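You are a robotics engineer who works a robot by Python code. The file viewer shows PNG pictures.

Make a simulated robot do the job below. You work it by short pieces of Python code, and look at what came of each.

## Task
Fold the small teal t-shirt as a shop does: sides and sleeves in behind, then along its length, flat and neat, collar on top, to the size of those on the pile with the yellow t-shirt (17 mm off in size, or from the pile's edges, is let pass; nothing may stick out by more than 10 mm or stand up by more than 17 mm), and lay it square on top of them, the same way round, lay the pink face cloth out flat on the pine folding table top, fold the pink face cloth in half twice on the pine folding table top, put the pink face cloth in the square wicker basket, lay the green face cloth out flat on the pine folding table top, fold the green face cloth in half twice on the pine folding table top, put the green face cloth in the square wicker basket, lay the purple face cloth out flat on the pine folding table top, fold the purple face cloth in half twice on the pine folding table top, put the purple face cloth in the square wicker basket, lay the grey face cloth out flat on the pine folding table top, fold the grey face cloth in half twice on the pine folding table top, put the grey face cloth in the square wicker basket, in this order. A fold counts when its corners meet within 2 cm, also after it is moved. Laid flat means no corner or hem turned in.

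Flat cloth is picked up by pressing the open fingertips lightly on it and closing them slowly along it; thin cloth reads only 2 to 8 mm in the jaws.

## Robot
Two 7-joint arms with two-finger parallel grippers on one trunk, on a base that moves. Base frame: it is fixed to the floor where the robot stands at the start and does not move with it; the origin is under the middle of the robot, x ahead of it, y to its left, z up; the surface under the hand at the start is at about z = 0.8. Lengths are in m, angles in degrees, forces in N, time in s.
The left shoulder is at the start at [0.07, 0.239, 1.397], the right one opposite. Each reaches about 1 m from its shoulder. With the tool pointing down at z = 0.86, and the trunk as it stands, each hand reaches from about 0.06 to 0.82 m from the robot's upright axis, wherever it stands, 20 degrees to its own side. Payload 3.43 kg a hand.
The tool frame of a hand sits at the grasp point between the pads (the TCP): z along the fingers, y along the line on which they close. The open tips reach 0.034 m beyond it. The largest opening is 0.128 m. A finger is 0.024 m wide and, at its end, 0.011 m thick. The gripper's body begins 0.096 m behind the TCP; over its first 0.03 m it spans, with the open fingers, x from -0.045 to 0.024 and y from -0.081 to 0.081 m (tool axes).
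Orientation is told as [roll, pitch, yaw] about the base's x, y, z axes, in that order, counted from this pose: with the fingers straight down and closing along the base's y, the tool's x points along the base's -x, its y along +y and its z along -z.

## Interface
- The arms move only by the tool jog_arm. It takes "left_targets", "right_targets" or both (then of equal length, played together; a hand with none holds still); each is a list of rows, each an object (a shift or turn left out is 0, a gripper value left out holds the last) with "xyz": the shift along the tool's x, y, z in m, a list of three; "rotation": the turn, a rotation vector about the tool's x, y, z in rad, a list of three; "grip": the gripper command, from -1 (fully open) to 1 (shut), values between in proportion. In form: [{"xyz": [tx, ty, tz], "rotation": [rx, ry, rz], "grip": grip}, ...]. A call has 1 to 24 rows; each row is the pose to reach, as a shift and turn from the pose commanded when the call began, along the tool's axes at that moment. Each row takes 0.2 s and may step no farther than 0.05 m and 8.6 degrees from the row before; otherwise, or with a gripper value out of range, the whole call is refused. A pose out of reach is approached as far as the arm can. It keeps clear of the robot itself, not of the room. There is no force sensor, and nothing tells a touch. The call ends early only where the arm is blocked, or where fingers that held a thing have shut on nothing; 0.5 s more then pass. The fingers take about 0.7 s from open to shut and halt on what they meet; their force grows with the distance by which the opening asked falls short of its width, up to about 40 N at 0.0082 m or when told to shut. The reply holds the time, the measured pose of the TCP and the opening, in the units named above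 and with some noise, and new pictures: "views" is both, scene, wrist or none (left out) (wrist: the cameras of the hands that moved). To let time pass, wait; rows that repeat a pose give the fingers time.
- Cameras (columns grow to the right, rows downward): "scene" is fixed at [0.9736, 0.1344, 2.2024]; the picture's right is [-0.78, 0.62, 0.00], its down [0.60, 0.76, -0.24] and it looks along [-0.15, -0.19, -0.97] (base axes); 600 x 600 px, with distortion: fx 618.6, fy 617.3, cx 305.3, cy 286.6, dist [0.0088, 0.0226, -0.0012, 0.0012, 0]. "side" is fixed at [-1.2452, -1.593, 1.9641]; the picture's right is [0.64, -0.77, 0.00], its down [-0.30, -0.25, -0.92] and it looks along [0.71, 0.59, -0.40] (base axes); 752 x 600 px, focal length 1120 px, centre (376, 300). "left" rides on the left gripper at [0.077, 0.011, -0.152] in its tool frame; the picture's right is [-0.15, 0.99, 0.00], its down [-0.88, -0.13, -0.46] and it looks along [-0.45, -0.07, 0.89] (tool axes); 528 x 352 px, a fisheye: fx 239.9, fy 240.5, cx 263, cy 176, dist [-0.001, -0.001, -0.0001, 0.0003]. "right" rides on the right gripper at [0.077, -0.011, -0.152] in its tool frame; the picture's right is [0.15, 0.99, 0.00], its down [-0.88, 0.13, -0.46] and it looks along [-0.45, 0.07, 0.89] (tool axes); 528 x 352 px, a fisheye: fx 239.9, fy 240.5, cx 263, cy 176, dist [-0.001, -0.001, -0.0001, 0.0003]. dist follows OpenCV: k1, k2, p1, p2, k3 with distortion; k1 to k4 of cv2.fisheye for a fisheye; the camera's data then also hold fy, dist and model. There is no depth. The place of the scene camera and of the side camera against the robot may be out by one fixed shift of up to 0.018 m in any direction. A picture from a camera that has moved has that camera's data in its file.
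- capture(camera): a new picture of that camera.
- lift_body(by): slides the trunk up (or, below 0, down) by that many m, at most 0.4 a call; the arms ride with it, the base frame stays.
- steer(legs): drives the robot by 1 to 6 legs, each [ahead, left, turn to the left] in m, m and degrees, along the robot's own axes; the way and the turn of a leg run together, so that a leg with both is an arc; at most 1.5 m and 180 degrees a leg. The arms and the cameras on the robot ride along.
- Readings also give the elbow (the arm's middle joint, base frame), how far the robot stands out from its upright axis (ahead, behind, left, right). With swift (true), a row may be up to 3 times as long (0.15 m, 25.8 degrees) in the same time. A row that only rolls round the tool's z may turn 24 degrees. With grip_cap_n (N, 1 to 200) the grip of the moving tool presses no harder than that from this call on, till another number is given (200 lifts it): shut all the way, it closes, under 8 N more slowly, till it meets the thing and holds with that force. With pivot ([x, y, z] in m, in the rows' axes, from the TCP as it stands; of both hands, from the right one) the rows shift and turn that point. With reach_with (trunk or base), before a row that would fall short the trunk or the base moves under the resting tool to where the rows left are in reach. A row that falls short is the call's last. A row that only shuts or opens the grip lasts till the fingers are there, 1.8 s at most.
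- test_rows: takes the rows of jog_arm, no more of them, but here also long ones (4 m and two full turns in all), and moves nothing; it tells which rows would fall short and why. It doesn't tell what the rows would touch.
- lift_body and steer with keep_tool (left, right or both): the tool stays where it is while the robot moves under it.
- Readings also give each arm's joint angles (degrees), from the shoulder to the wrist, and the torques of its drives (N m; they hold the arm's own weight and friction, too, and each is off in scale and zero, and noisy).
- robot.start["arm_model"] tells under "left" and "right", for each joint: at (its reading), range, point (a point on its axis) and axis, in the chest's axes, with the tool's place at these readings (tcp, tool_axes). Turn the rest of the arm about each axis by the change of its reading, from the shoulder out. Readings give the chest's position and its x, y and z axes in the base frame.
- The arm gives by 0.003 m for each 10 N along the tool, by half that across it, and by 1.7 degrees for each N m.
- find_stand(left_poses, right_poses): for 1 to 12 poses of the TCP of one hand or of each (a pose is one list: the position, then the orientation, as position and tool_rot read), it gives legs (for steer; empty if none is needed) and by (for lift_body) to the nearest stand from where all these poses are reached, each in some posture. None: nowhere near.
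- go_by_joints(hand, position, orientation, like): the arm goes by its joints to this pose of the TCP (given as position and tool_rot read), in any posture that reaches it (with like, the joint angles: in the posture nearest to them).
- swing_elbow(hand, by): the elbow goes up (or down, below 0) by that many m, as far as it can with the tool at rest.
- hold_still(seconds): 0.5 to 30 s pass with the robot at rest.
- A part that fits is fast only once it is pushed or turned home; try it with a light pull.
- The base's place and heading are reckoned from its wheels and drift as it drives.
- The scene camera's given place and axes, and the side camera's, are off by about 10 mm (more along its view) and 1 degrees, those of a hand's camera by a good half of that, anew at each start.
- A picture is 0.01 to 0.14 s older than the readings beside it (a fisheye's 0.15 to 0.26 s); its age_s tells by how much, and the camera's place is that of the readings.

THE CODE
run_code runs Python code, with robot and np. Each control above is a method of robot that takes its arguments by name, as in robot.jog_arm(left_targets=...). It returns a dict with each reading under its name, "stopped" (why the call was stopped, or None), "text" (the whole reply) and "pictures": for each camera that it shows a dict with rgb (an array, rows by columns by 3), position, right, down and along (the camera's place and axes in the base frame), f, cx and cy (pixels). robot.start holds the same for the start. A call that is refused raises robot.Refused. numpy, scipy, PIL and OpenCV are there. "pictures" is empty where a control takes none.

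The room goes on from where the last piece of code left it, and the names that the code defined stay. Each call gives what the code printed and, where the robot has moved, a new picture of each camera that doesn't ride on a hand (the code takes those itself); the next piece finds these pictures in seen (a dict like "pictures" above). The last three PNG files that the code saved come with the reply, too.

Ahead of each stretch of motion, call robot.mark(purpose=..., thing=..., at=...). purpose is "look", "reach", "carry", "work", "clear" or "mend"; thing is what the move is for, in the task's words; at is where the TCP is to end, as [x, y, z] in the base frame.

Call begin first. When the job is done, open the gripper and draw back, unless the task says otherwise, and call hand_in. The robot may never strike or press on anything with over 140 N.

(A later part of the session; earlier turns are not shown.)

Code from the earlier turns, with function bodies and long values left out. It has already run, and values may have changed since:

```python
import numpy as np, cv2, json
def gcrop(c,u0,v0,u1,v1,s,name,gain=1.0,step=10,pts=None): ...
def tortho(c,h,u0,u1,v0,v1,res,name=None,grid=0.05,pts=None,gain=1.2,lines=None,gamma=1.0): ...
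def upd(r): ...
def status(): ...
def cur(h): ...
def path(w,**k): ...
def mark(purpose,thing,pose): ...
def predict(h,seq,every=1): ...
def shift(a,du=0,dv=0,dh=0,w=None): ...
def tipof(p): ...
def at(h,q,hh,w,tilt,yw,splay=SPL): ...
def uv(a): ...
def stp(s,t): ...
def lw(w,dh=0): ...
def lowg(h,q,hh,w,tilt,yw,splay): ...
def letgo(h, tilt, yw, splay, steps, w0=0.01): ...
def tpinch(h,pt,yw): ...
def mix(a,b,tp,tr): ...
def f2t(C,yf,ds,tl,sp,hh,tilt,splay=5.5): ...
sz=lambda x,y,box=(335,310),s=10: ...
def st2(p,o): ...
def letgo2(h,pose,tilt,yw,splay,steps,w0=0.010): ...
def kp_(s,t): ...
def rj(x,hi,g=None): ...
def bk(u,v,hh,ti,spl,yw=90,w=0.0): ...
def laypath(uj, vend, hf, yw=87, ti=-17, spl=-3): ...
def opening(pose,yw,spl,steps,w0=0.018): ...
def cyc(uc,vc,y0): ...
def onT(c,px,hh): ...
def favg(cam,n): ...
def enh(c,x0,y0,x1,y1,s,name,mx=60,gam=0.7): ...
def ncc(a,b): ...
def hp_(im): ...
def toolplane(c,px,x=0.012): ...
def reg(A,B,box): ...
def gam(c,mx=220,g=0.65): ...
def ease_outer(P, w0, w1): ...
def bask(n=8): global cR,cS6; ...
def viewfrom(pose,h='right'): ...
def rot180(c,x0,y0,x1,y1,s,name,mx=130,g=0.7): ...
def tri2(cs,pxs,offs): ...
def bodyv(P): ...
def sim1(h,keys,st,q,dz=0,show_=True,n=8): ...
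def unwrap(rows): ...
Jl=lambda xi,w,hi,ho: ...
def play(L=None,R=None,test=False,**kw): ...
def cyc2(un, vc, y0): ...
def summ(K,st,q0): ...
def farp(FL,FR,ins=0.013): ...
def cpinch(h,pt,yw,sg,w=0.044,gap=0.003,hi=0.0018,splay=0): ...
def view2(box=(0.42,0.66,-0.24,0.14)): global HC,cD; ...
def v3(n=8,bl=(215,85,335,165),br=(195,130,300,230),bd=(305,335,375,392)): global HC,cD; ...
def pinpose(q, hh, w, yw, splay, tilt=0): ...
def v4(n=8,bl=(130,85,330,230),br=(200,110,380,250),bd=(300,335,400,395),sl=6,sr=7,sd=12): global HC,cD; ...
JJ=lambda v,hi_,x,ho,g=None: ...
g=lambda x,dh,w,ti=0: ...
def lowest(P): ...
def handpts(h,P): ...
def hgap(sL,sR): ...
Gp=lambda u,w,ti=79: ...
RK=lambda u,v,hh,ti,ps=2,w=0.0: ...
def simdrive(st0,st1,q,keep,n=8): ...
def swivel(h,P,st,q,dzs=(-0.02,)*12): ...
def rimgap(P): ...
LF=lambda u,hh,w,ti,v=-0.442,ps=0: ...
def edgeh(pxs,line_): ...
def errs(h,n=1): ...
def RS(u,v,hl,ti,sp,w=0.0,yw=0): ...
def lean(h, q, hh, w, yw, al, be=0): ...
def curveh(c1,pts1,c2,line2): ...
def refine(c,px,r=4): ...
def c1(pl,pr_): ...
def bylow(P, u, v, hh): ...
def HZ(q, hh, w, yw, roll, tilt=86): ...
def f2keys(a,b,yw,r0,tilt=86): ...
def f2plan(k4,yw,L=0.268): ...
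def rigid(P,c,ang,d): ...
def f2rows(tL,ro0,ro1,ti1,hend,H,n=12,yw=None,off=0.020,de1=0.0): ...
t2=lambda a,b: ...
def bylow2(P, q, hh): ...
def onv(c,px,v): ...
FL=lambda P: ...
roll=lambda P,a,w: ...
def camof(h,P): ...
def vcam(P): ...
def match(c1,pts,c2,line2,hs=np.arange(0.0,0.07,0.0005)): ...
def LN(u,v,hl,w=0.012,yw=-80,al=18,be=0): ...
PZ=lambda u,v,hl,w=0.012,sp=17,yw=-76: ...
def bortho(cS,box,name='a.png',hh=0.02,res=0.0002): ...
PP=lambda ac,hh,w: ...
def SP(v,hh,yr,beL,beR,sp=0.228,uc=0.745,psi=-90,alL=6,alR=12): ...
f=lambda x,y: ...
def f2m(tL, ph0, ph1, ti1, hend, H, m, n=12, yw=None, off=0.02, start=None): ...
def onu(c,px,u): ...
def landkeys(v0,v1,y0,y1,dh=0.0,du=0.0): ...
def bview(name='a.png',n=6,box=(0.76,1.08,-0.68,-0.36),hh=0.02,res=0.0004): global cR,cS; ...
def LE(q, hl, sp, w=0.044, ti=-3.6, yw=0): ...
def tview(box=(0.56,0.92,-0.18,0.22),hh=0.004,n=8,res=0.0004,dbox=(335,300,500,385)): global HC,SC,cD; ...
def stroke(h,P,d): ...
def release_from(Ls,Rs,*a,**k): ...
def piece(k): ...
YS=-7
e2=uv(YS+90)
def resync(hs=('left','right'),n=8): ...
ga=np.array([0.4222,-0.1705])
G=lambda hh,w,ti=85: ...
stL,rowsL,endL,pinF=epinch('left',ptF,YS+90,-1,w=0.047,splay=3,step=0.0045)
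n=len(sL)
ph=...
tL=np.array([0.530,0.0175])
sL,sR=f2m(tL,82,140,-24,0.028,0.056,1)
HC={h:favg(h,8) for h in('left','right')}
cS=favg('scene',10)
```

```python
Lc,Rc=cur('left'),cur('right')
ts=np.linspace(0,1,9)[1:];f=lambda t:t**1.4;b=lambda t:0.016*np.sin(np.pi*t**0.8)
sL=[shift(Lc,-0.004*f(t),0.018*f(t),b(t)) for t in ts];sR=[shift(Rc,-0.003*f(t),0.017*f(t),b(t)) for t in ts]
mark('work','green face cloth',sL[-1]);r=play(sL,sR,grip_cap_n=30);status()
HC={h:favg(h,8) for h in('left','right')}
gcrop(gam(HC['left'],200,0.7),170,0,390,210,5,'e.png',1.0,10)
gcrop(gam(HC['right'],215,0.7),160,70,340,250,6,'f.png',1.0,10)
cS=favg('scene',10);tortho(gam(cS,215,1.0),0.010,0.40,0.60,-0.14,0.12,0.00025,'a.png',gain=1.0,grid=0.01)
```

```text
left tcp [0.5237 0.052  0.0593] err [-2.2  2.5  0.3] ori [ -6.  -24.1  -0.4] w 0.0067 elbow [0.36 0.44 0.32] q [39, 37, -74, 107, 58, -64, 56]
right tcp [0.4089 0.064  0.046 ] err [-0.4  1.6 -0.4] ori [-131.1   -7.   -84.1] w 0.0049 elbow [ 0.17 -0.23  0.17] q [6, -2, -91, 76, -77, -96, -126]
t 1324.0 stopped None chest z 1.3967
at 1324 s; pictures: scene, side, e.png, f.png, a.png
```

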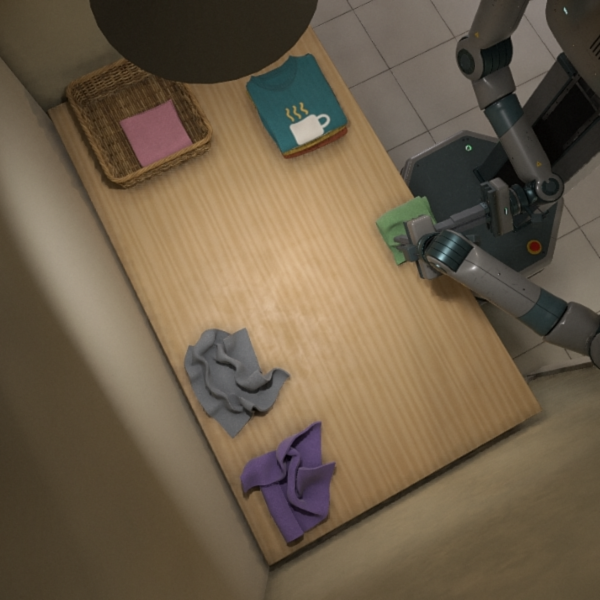

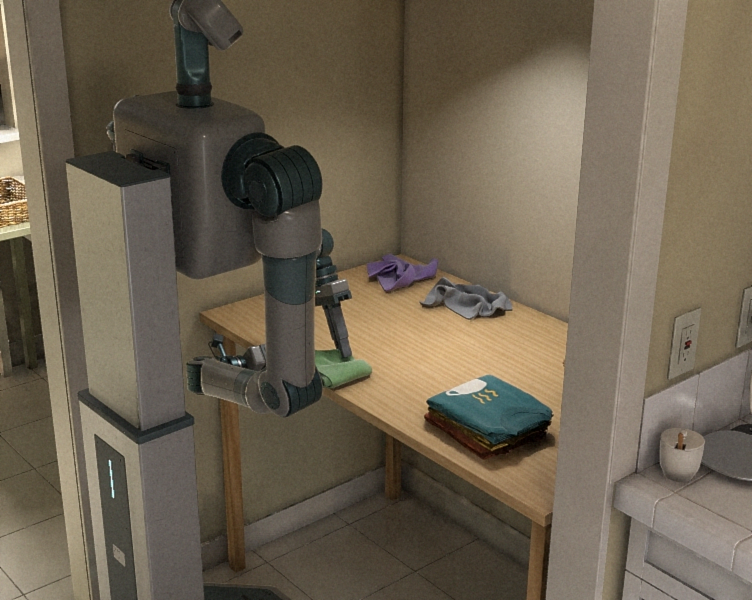

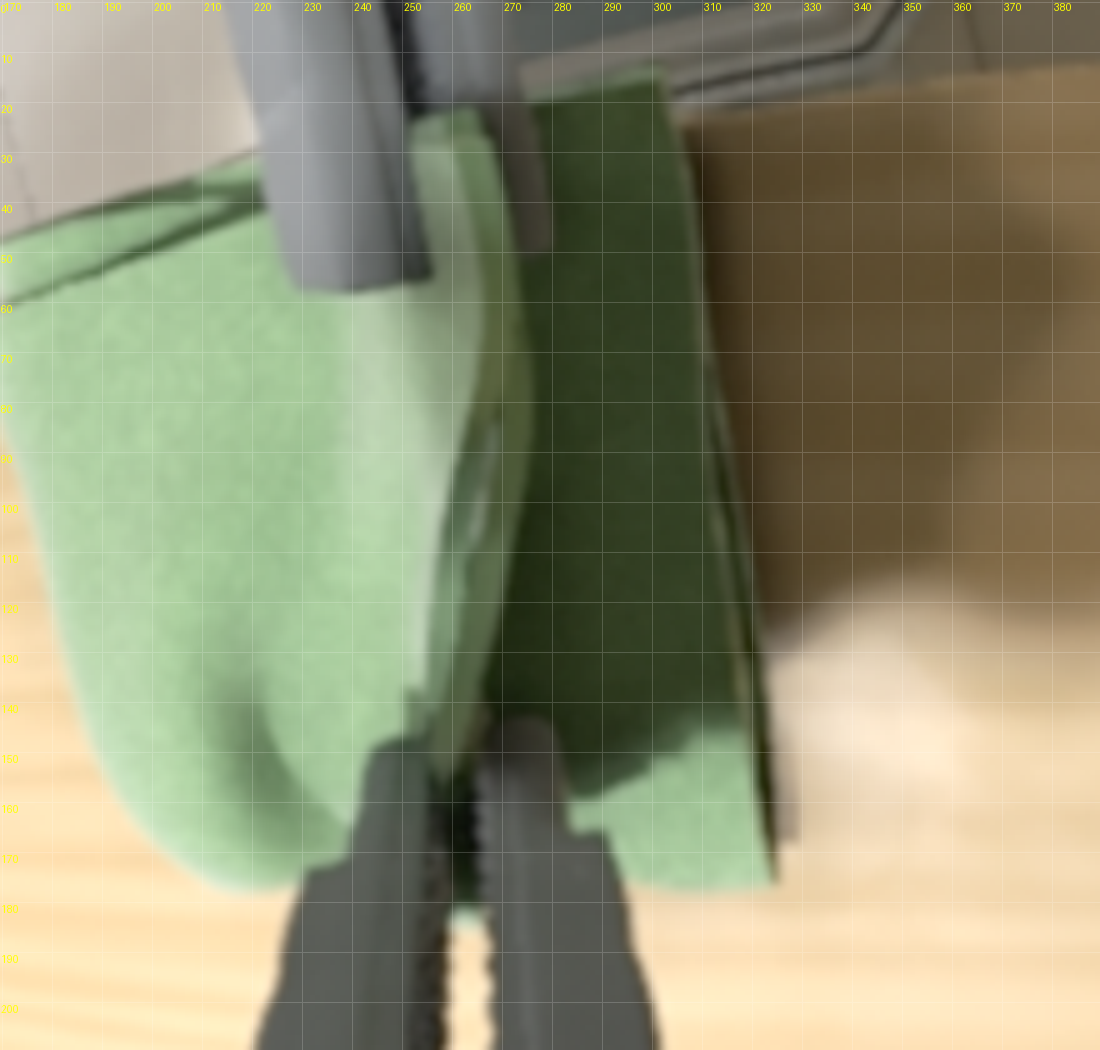

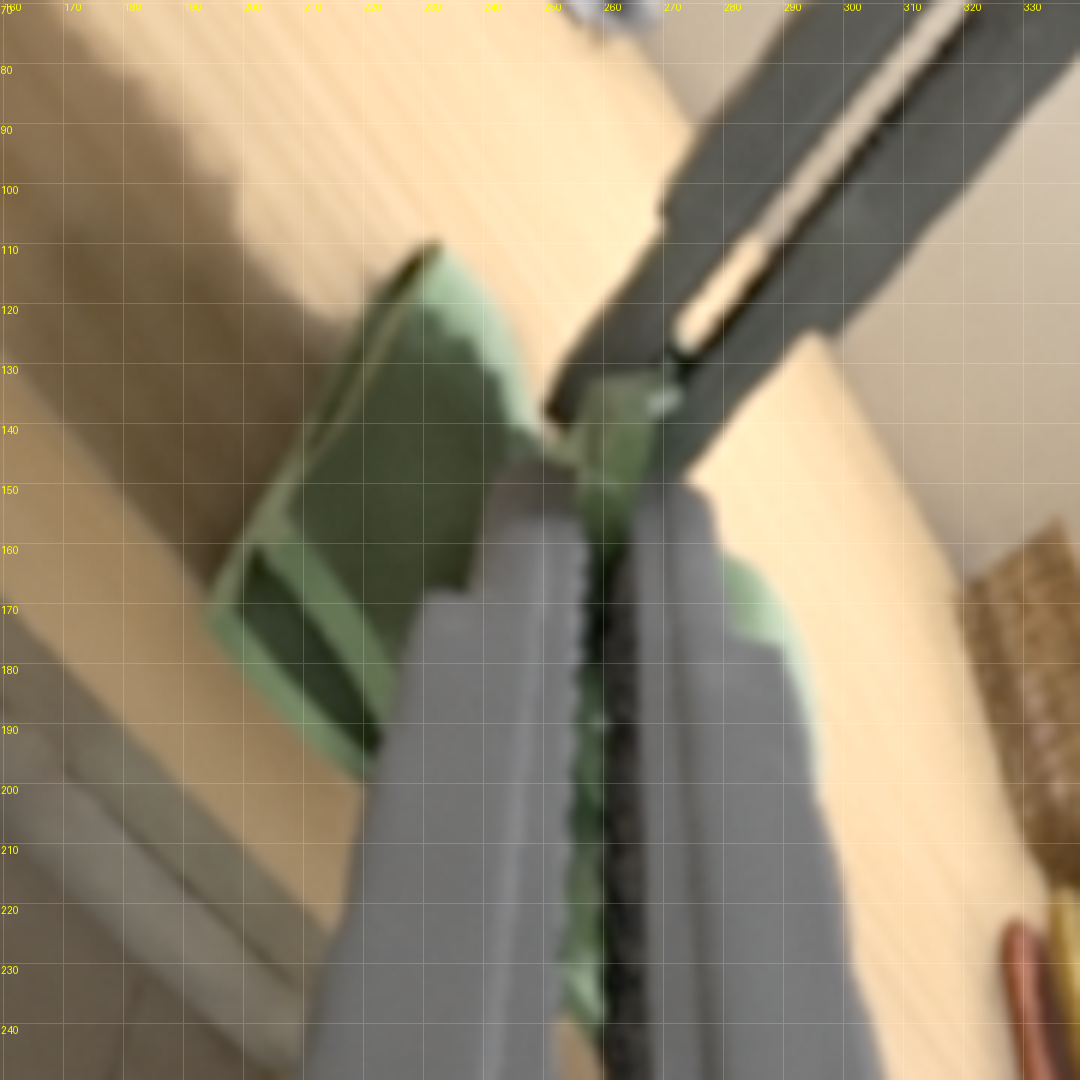

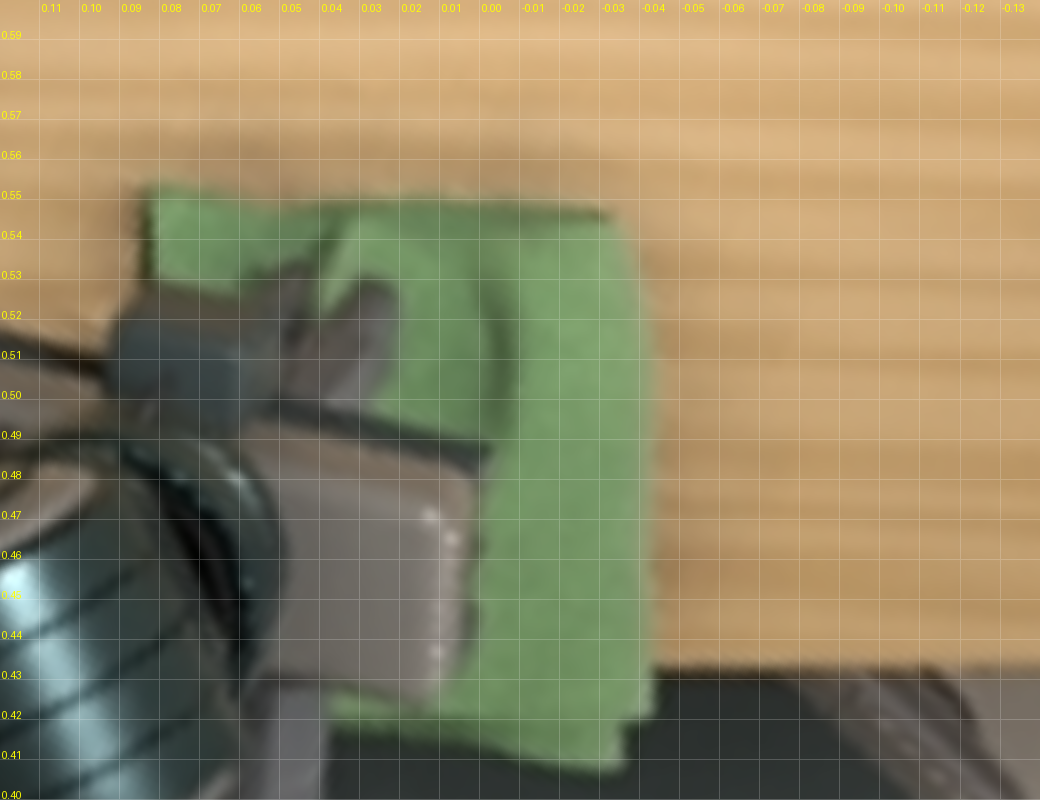

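```python
K2,res=t2((302.5,13),(203,154));K1,res1=t2((303.5,19),(194,172));print('k2',K2,res,'k1',K1,res1,'crease L',t2((325,176),(232.5,110)))
k3t=K2[:2]+np.array([-0.003,0.0005])
gb=k3t+uv(-4)*0.0235-uv(86)*0.0185;print('clamp target',gb)
Lc,Rc=cur('left'),cur('right')
Ld=shift(Lc,dh=-0.006)
rel=letgo2('left',Ld,-24,YS+90,3,[(0,0.001,0.018,-24),(0.003,0.002,0.032,-22),(0.012,0.004,0.044,-19),(0.026,0.008,0.052,-15),(0.038,0.018,0.054,-11),(0.040,0.038,0.052,-8)],w0=0.007)
sL=[Ld]+rel
Rt=HZ(gb,0.030,0,-5,172,84);sR=[Rc,Rc]+[mix(Rc,Rt,t**1.2,t) for t in np.linspace(0.2,1,5)]
print(hgap(sL,sR).min());EL=predict('left',sL);ER=predict('right',sR);r=play(sL,sR,test=True)
```

```text
k2 [0.423  0.0929 0.0206] [0.0003, 0.0003] k1 [0.4245 0.0863 0.0032] [0.0019, 0.0019] crease L (array([0.5497, 0.0809, 0.0153]), [0.0025, 0.0025])
clamp target [0.44215226 0.07330579]
0.069
left elbow v range 0.41 0.43 h min 0.32 end [0.4  0.41 0.34] q [46, 32, -78, 112, 52, -83, 67] res 0.0001
right elbow v range -0.23 -0.22 h min 0.17 end [ 0.18 -0.22  0.18] q [7, -3, -94, 72, -74, -96, -156] res 0.0002
test 7 rows: every row is in reach
at 1324 s; pictures: scene, side
```

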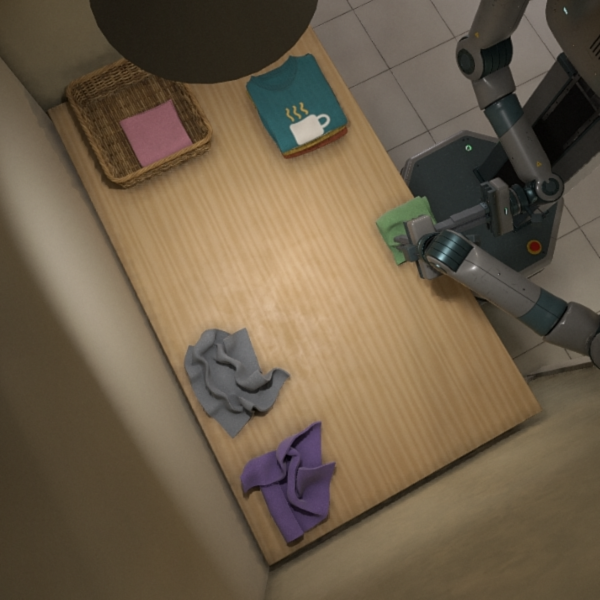

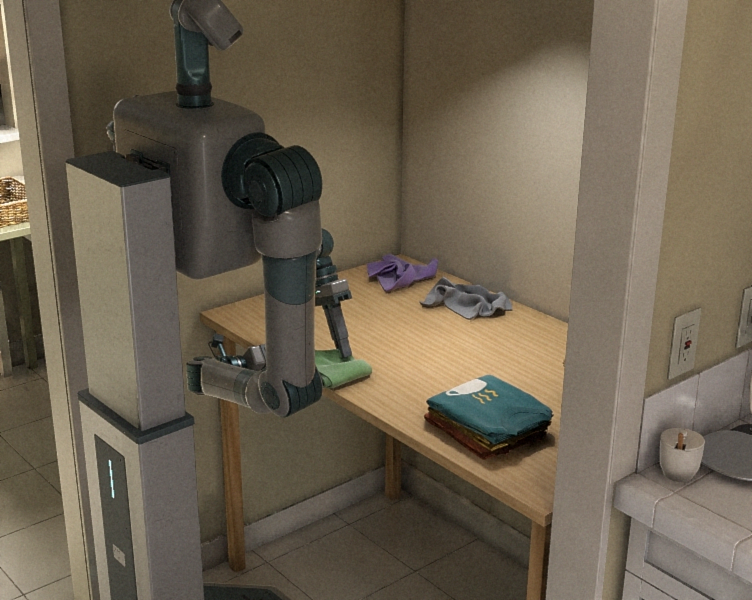

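```python
mark('work','green face cloth',sR[-1]);r=play(sL,sR);status()
HC={h:favg(h,10) for h in('left','right')}
gcrop(gam(HC['left'],200,0.7),110,10,330,210,5,'e.png',1.0,10)
gcrop(gam(HC['right'],215,0.7),180,70,340,250,6,'f.png',1.0,10)
cS=favg('scene',10);tortho(gam(cS,215,1.0),0.014,0.40,0.60,-0.14,0.12,0.00025,'a.png',gain=1.0,grid=0.01)
```

```text
left tcp [0.5251 0.0587 0.0956] err [-1.8  1.  -0.2] ori [-6.3 -8.4 -2.3] w 0.0519 elbow [0.4  0.41 0.34] q [45, 33, -77, 113, 51, -83, 68]
right tcp [0.4079 0.077  0.0331] err [-0.5  0.8 -0.5] ori [-98.6  -4.8 -84.1] w 0.0049 elbow [ 0.18 -0.22  0.18] q [7, -3, -93, 72, -76, -95, -156]
t 1326.6 stopped None chest z 1.3967
at 1327 s; pictures: scene, side, e.png, f.png, a.png
```

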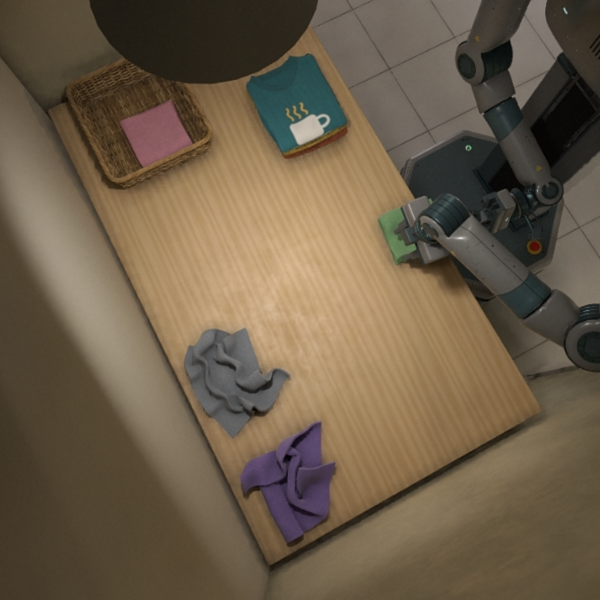

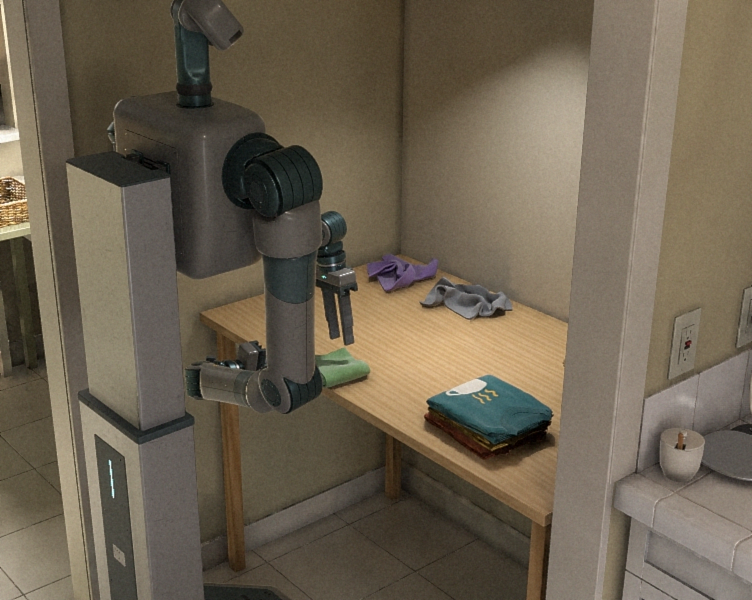

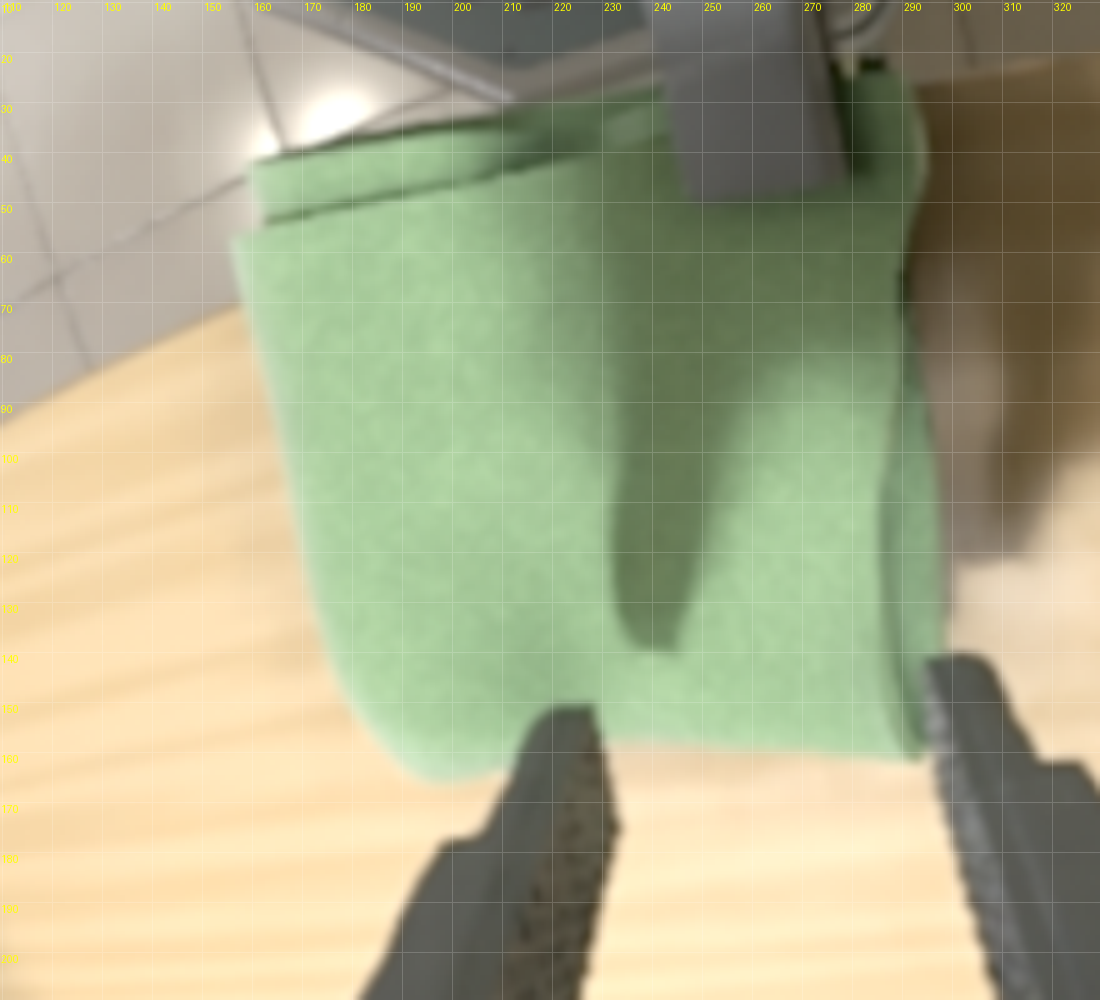

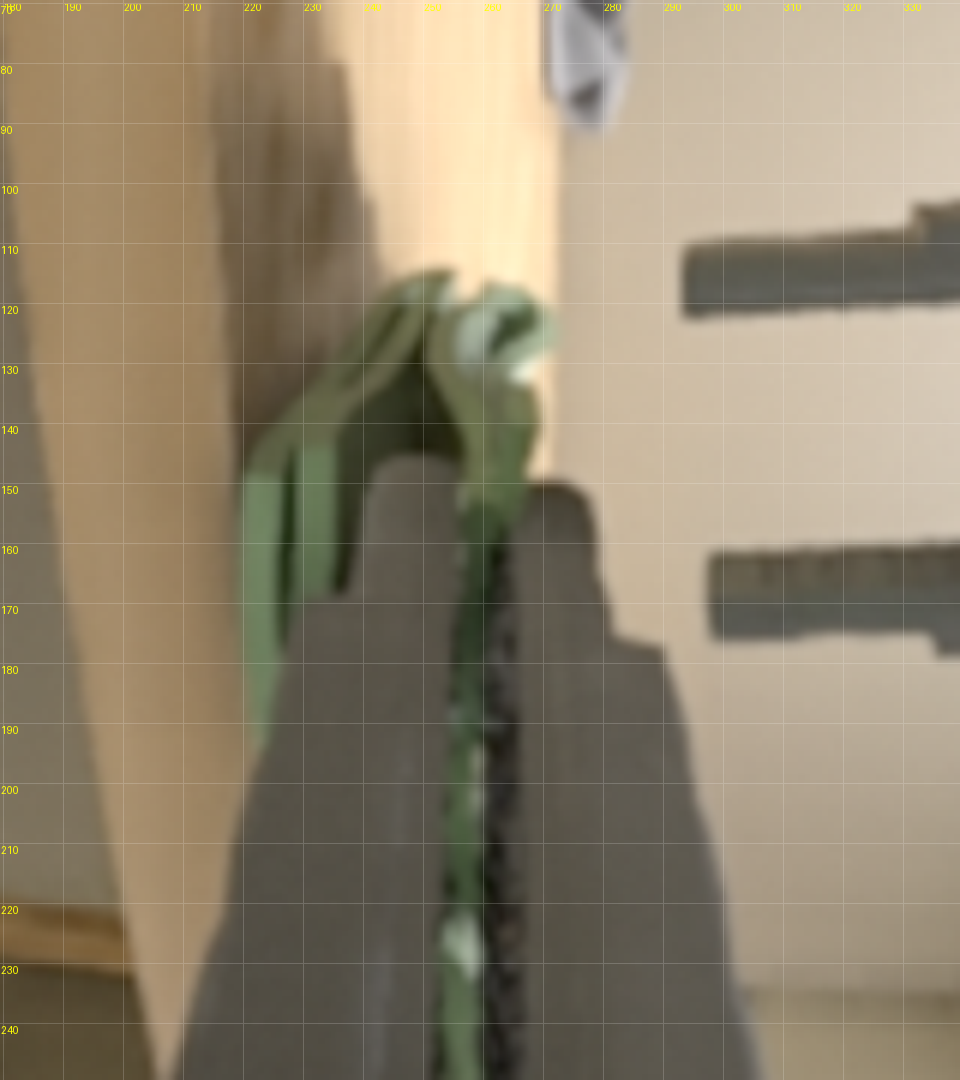

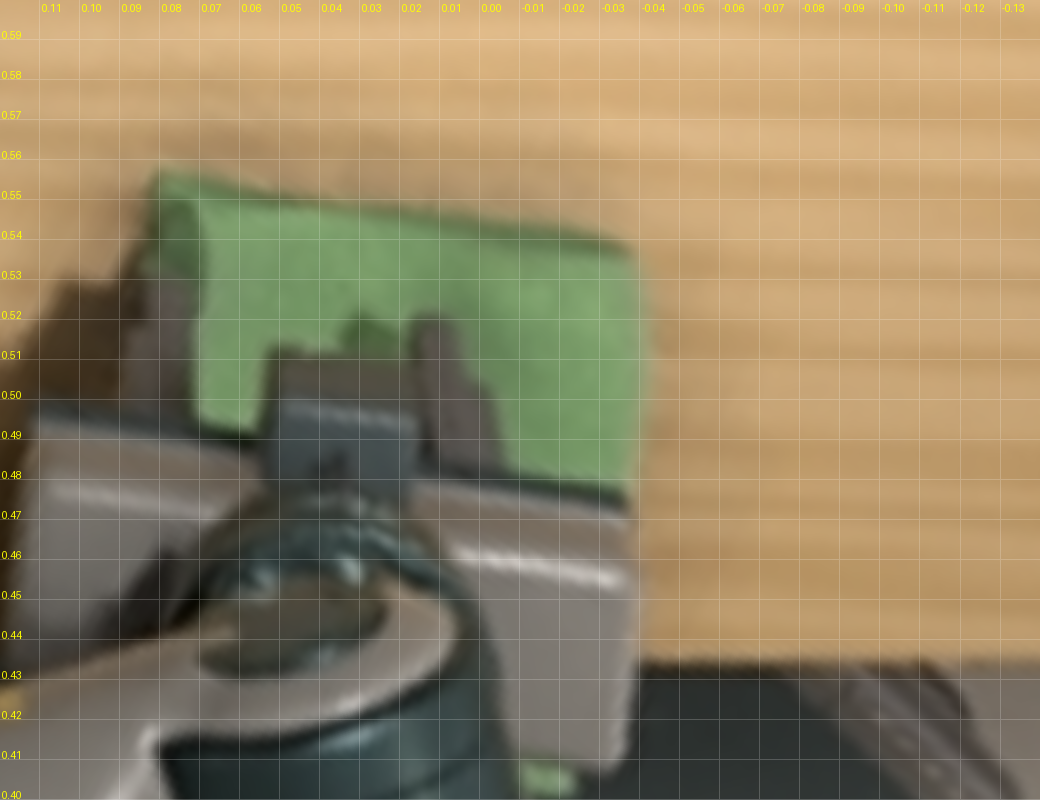

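```python
print('top end',t2((293,162),(262,117)),'k4',t2((289,23),(262,152)))
e1=uv(-6);e2=uv(84)
pc=np.array([0.5135,0.031])
PIN=at('left',pc,0.0155,0.052,0,85,3)
sL=path([cur('left'),shift(PIN,dh=0.018),PIN],step=0.014)
q=tipof(cur('right'))[:2]
sR=[cur('right')]*(len(sL)-2)+[HZ(q,0.028,0,-5,174,84),HZ(q,0.026,0,-5,176,84)]
sR+=[HZ(q,0.029,0.012,-5,178,84),HZ(q-0.002*e1,0.032,0.018,-5,179,84),HZ(q-0.012*e1,0.0325,0.020,-5,180,84),HZ(q-0.028*e1,0.032,0.022,-5,180,84),HZ(q-0.048*e1,0.030,0.03,-5,177,83),HZ((0.375,0.066),0.024,0.04,-4,170,81)]
n1=len(sR);sL=sL+[PIN]*(n1-1-len(sL))+[shift(PIN,dh=0.006),shift(PIN,dh=0.016),shift(PIN,dh=0.026)]
q2=np.array([0.370,0.050])
sR+=[HZ(q2,0.0115,0.064,-2,163,79)]+[HZ(q2,0.0115,0.064,-2,ro,79) for ro in np.linspace(163,0,8)[1:]]
print(len(sL),len(sR),hgap(sL,sR).min());predict('right',sR);r=play(sL,sR,test=True)
```

```text
top end (array([0.5562, 0.0718, 0.0216]), [0.0003, 0.0003]) k4 (array([0.4258, 0.0939, 0.035 ]), [0.0046, 0.0046])
14 20 0.059
right elbow v range -0.26 -0.22 h min 0.17 end [ 0.1  -0.26  0.17] q [-4, 2, -87, 79, -83, -89, 13] res 0.0001
test 20 rows: every row is in reach
at 1327 s; pictures: scene, side
```

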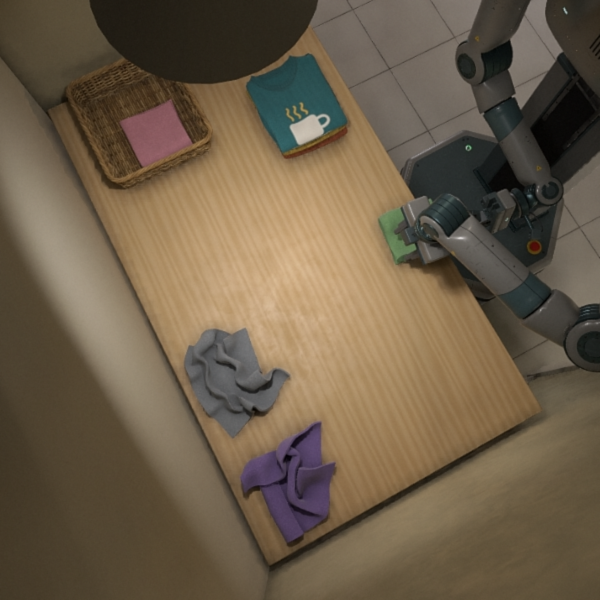

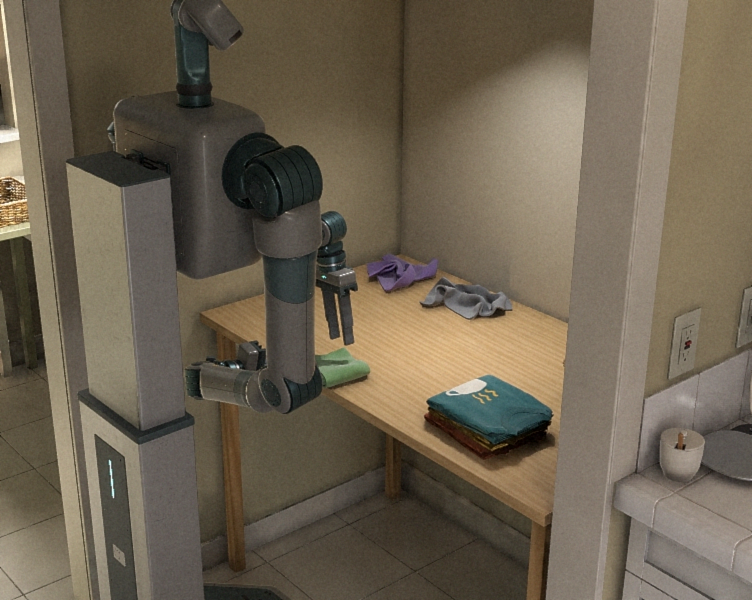

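```python
mark('clear','green face cloth',sR[-1]);r=play(sL,sR);status()
HC={h:favg(h,10) for h in('left','right')}
gcrop(gam(HC['left'],200,0.7),140,10,360,210,5,'e.png',1.0,10)
gcrop(gam(HC['right'],215,0.7),190,70,310,250,6,'f.png',1.0,10)
cS=favg('scene',10);tortho(gam(cS,215,1.0),0.014,0.40,0.60,-0.14,0.12,0.00025,'a.png',gain=1.0,grid=0.01)
```

```text
left tcp [0.5099 0.031  0.0753] err [-1.8 -0.1 -0.2] ori [-4.6 -0.2 -2.9] w 0.0519 elbow [0.41 0.36 0.32] q [45, 26, -81, 110, 46, -92, 75]
right tcp [0.3356 0.0512 0.0175] err [-1.   0.1 -0.5] ori [ 89.8  -1.8 -79.3] w 0.0644 elbow [ 0.1  -0.26  0.17] q [-4, 2, -88, 79, -84, -89, 13]
t 1331.2 stopped None chest z 1.3965
at 1331 s; pictures: scene, side, e.png, f.png, a.png
```

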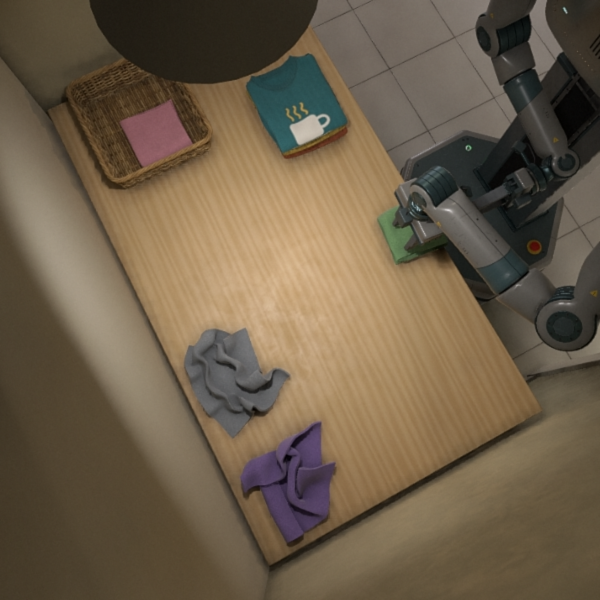

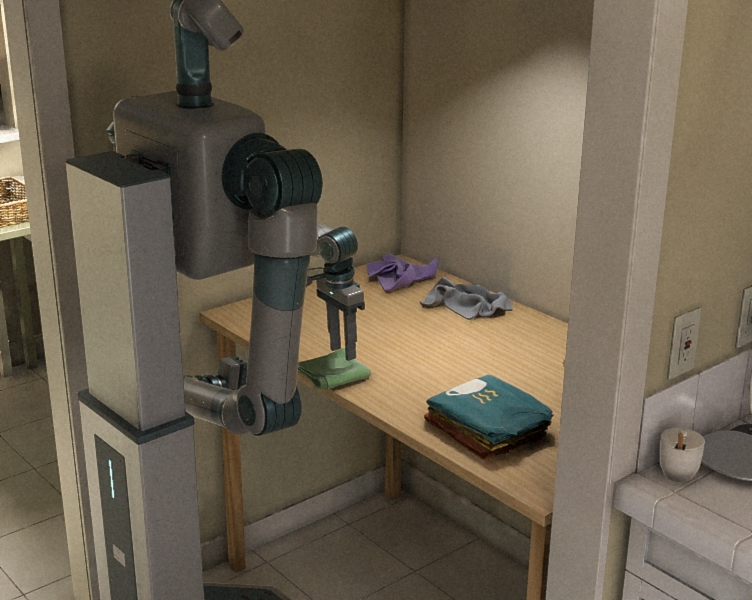

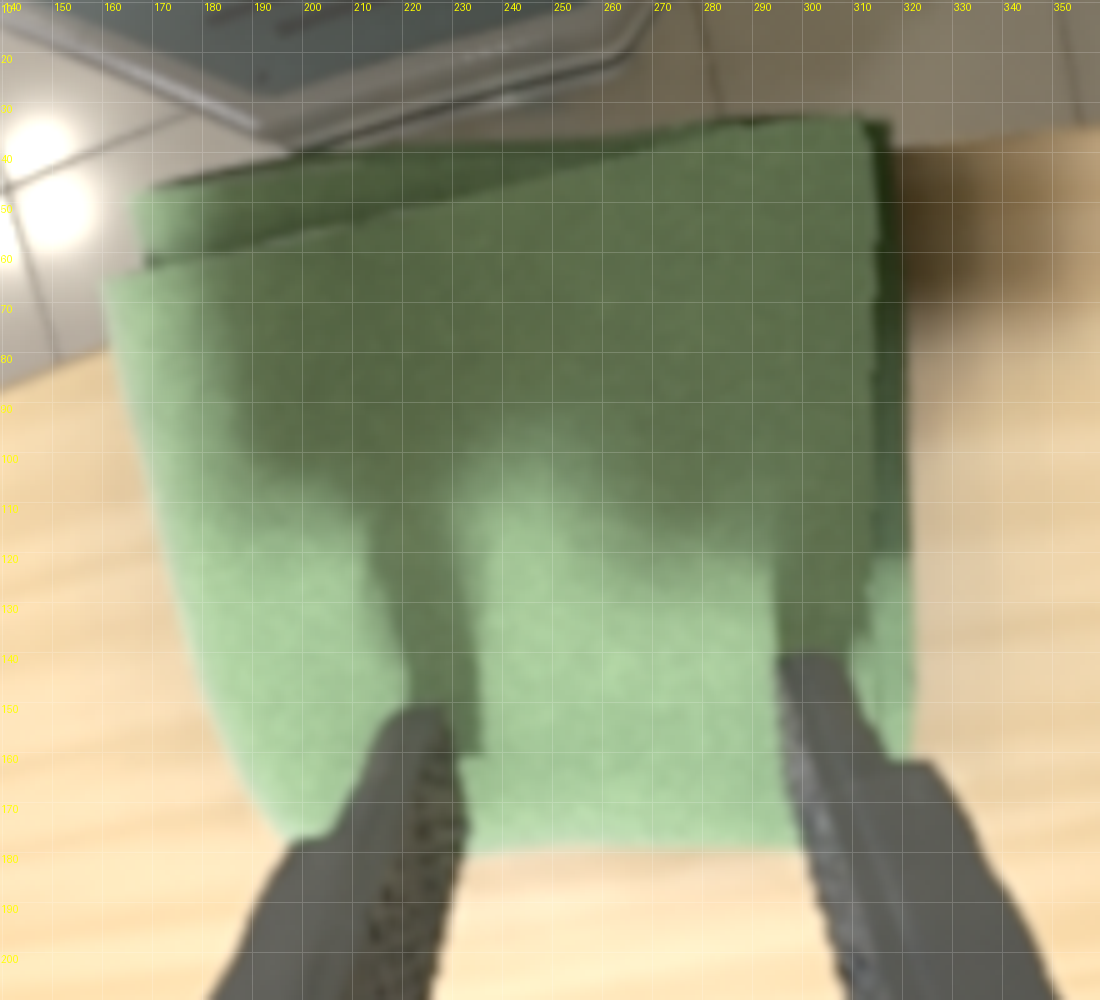

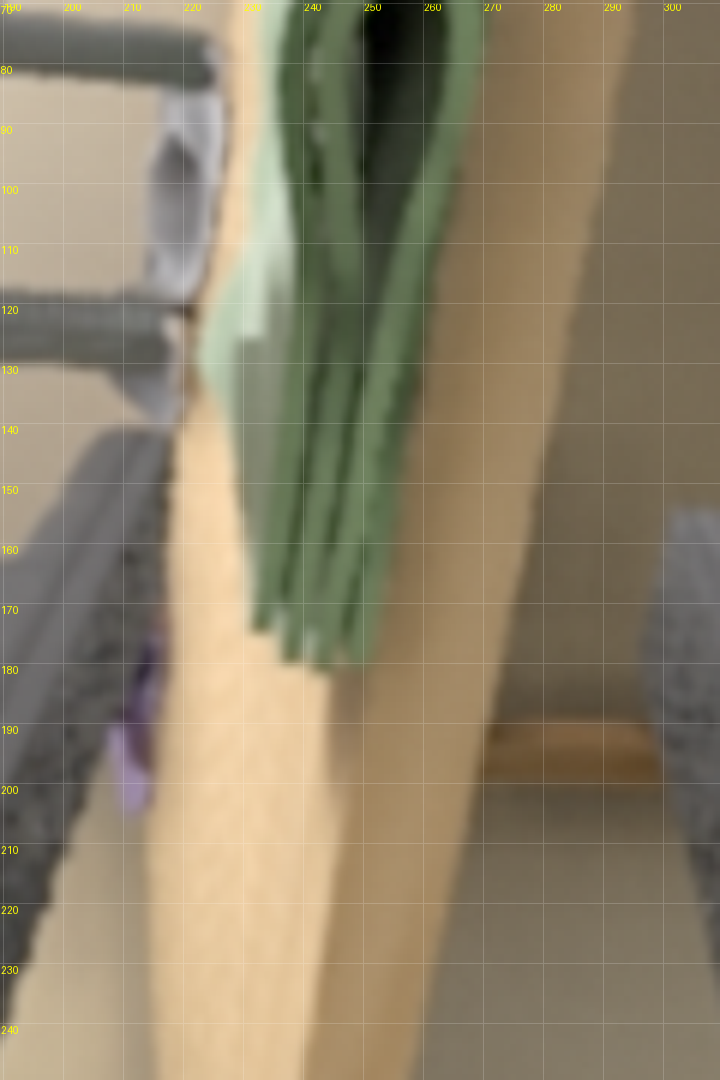

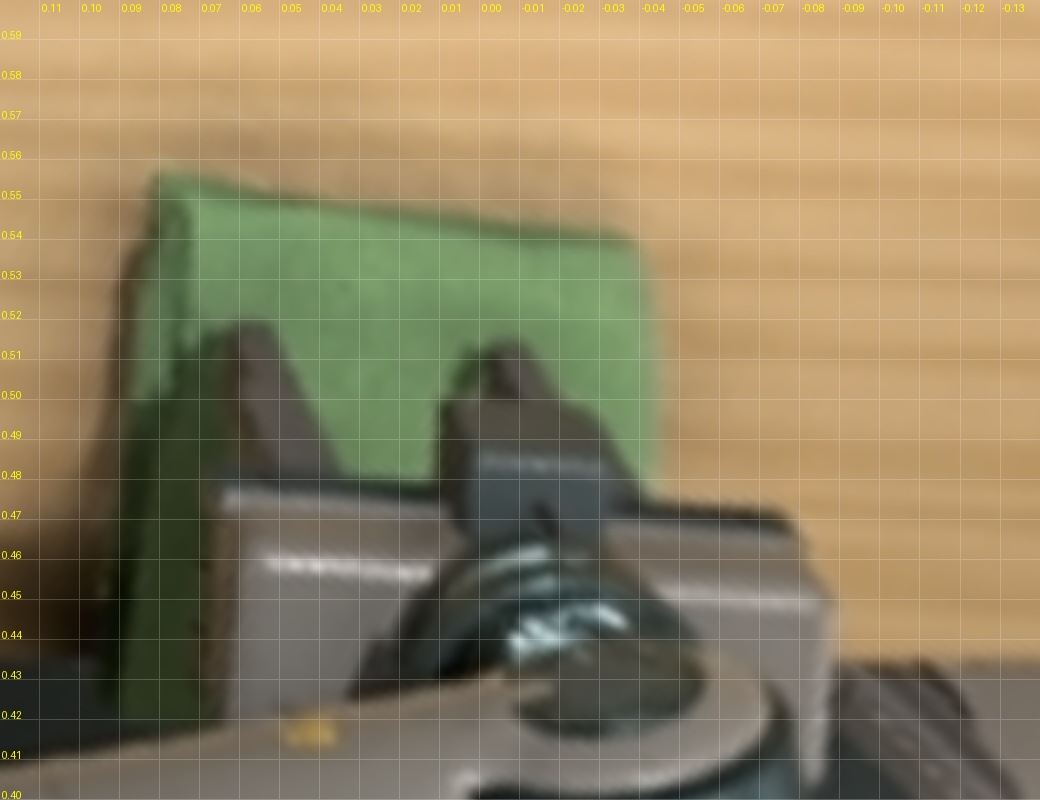

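```python
print('k4',t2((312,33),(233,175)),'k3',t2((318,34),(238,180)))
print('top hem',[onT(HC['left'],p,0.016).round(4) for p in[(290,34),(260,41),(230,48),(161,66)]],'inner',[onT(HC['left'],p,0.012).round(4) for p in[(260,37),(230,38),(167,48)]],'table',onT(HC['left'],(325,39),0.0013).round(4))
r=robot.hold_still(seconds=0.6);upd(r)
P0=at('left',(0.5135,0.029),0.0155,0.052,0,85,3)
sL=[shift(P0,dh=0.012),shift(P0,dh=0.003),P0]+[rigid(P0,pc,2*t,(-0.023*t,0.0)) for t in (0.12,0.35,0.62,0.86,1.0)]
mark('work','green face cloth',sL[-1]);r=play(sL,None);status()
HC={h:favg(h,10) for h in('left','right')}
gcrop(gam(HC['left'],200,0.7),140,10,360,210,5,'e.png',1.0,10)
gcrop(gam(HC['right'],215,0.7),200,30,320,230,5,'f.png',1.0,10)
```

```text
k4 (array([0.4234, 0.0896, 0.0214]), [0.0012, 0.0012]) k3 (array([0.4248, 0.0958, 0.0153]), [0.0011, 0.0011])
top hem [array([0.4207, 0.074 , 0.016 ]), array([0.4215, 0.0493, 0.016 ]), array([0.4211, 0.0246, 0.016 ]), array([ 0.417 , -0.0368,  0.016 ])] inner [array([0.418 , 0.0501, 0.012 ]), array([0.4126, 0.0263, 0.012 ]), array([ 0.4034, -0.0282,  0.012 ])] table [0.4295 0.1054 0.0013]
left tcp [0.4886 0.0289 0.0513] err [-0.2 -0.2  1.8] ori [-2.6 -0.2 -3.4] w 0.0519 elbow [0.4  0.36 0.31] q [42, 25, -83, 110, 42, -90, 78]
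right tcp [0.3361 0.0509 0.0175] err [-0.6 -0.3 -0.5] ori [ 89.8  -1.7 -79.1] w 0.0644 elbow [ 0.1  -0.26  0.17] q [-4, 2, -88, 79, -84, -89, 13]
t 1333.7 stopped None chest z 1.3969
at 1334 s; pictures: scene, side, e.png, f.png
```

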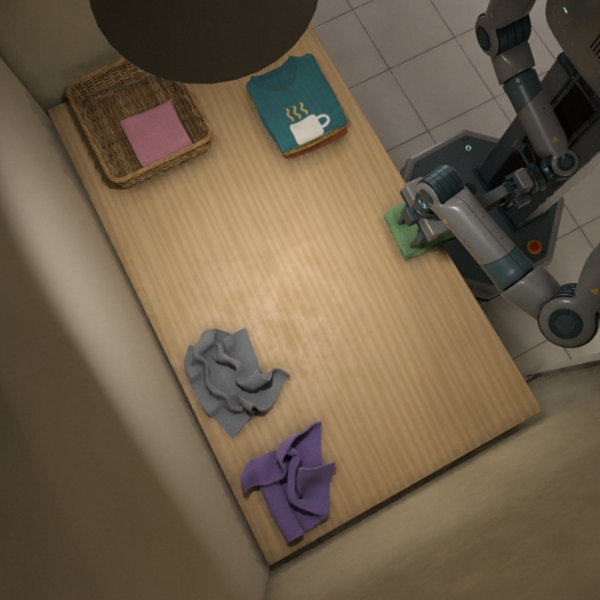

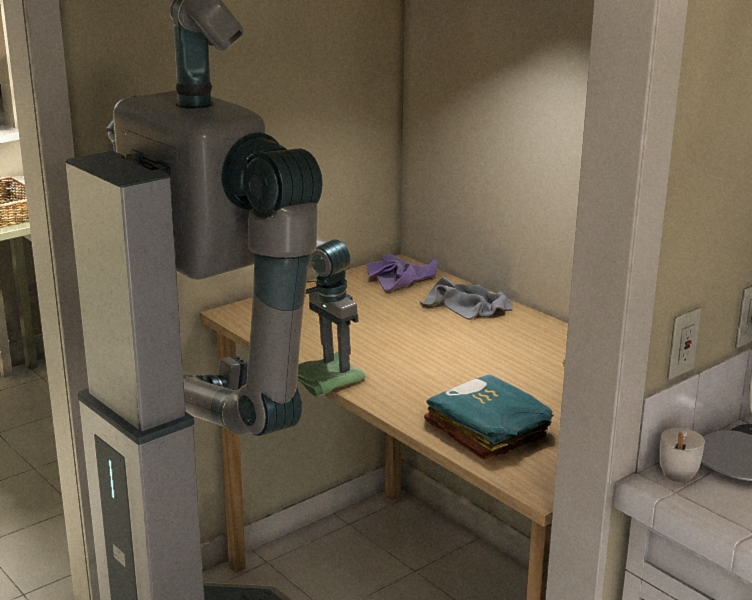

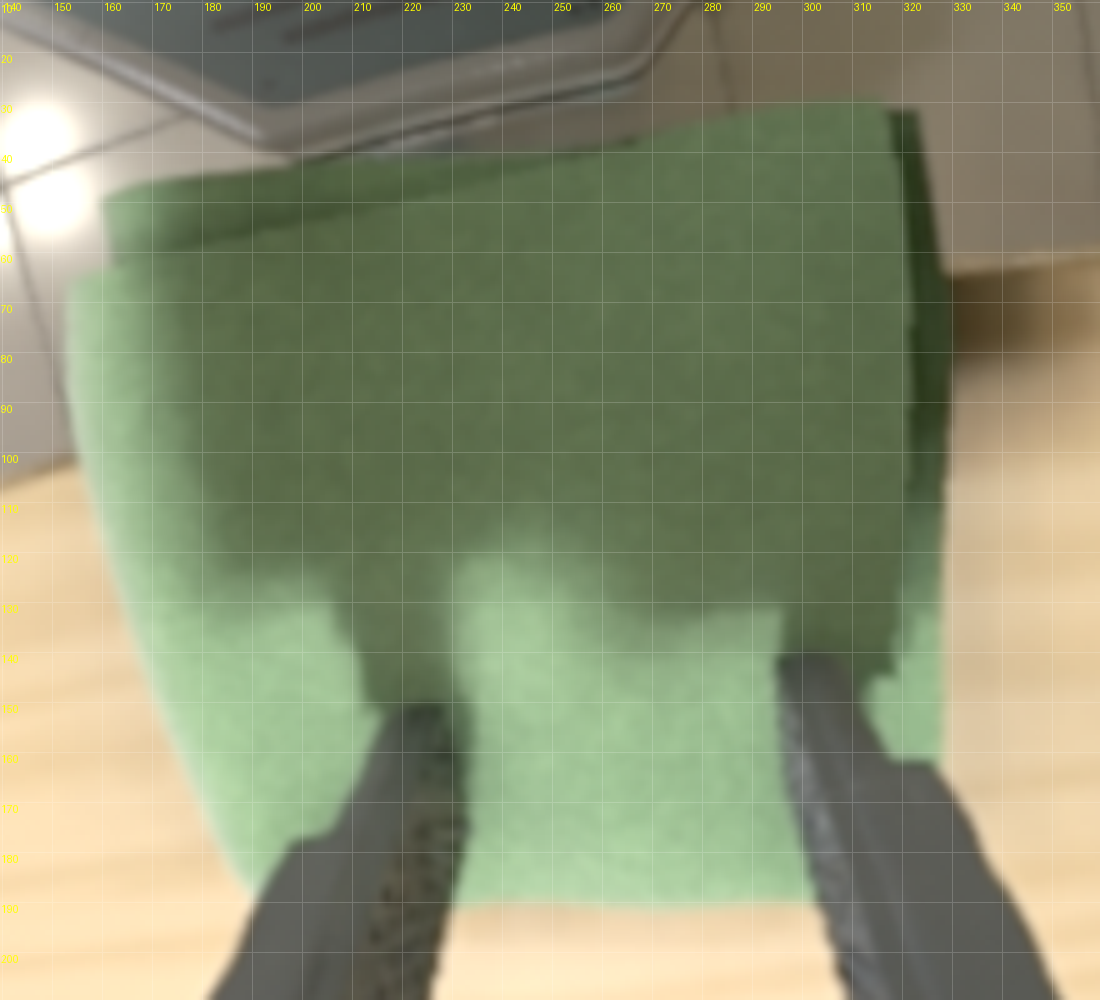

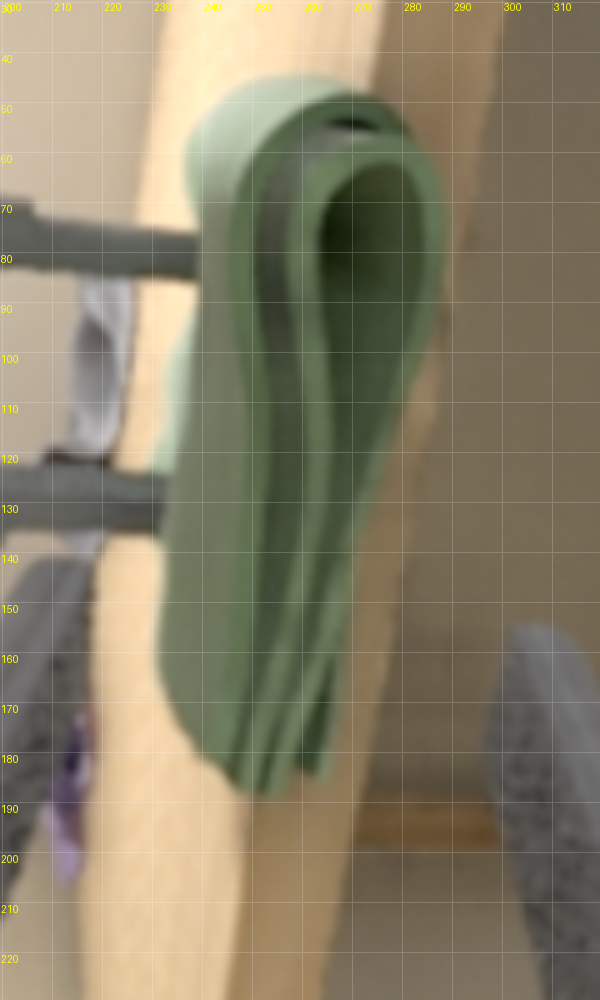

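```python
print('k4',t2((317,29.5),(246,186)),'k3',t2((323,32),(251,189)),[onT(HC['left'],p,0.012).round(4) for p in[(270,36),(240,44)]],onT(HC['left'],(332,64),0.0013).round(4))
vj=0.047;ps=-3
sR=path([cur('right'),RK(0.385,vj+0.002,0.010,79,ps,0.064),RK(0.4232,vj,0.008,79,ps,0.058)],step=0.02)
sR+=[RK(0.4232,vj,0.0085,79,ps,w) for w in (0.044,0.031,0.021,0.014,0.0,0.0)]
mark('reach','green face cloth',sR[-1]);r=play(None,sR,grip_cap_n=20);status()
HC={h:favg(h,6) for h in('left','right')}
gcrop(gam(HC['left'],200,0.7),140,10,360,210,5,'e.png',1.0,10)
gcrop(gam(HC['right'],215,0.7),200,30,320,230,5,'f.png',1.0,10)
```

```text
k4 (array([0.3981, 0.0867, 0.0106]), [0.0001, 0.0001]) k3 (array([0.4006, 0.0918, 0.0047]), [0.0007, 0.0007]) [array([0.3981, 0.0519, 0.012 ]), array([0.3996, 0.0297, 0.012 ])] [0.4268 0.0968 0.0013]
left tcp [0.4883 0.0288 0.0512] err [-0.5 -0.3  1.7] ori [-2.6 -0.2 -3.3] w 0.0519 elbow [0.4  0.36 0.3 ] q [42, 25, -83, 110, 42, -90, 78]
right tcp [0.3897 0.0489 0.0151] err [-0.1  0.2  0.1] ori [ 89.4  -2.9 -79.1] w 0.0113 elbow [ 0.13 -0.26  0.17] q [0, 2, -85, 78, -80, -86, 13]
t 1337.9 stopped None chest z 1.3967
at 1338 s; pictures: scene, side, e.png, f.png
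```

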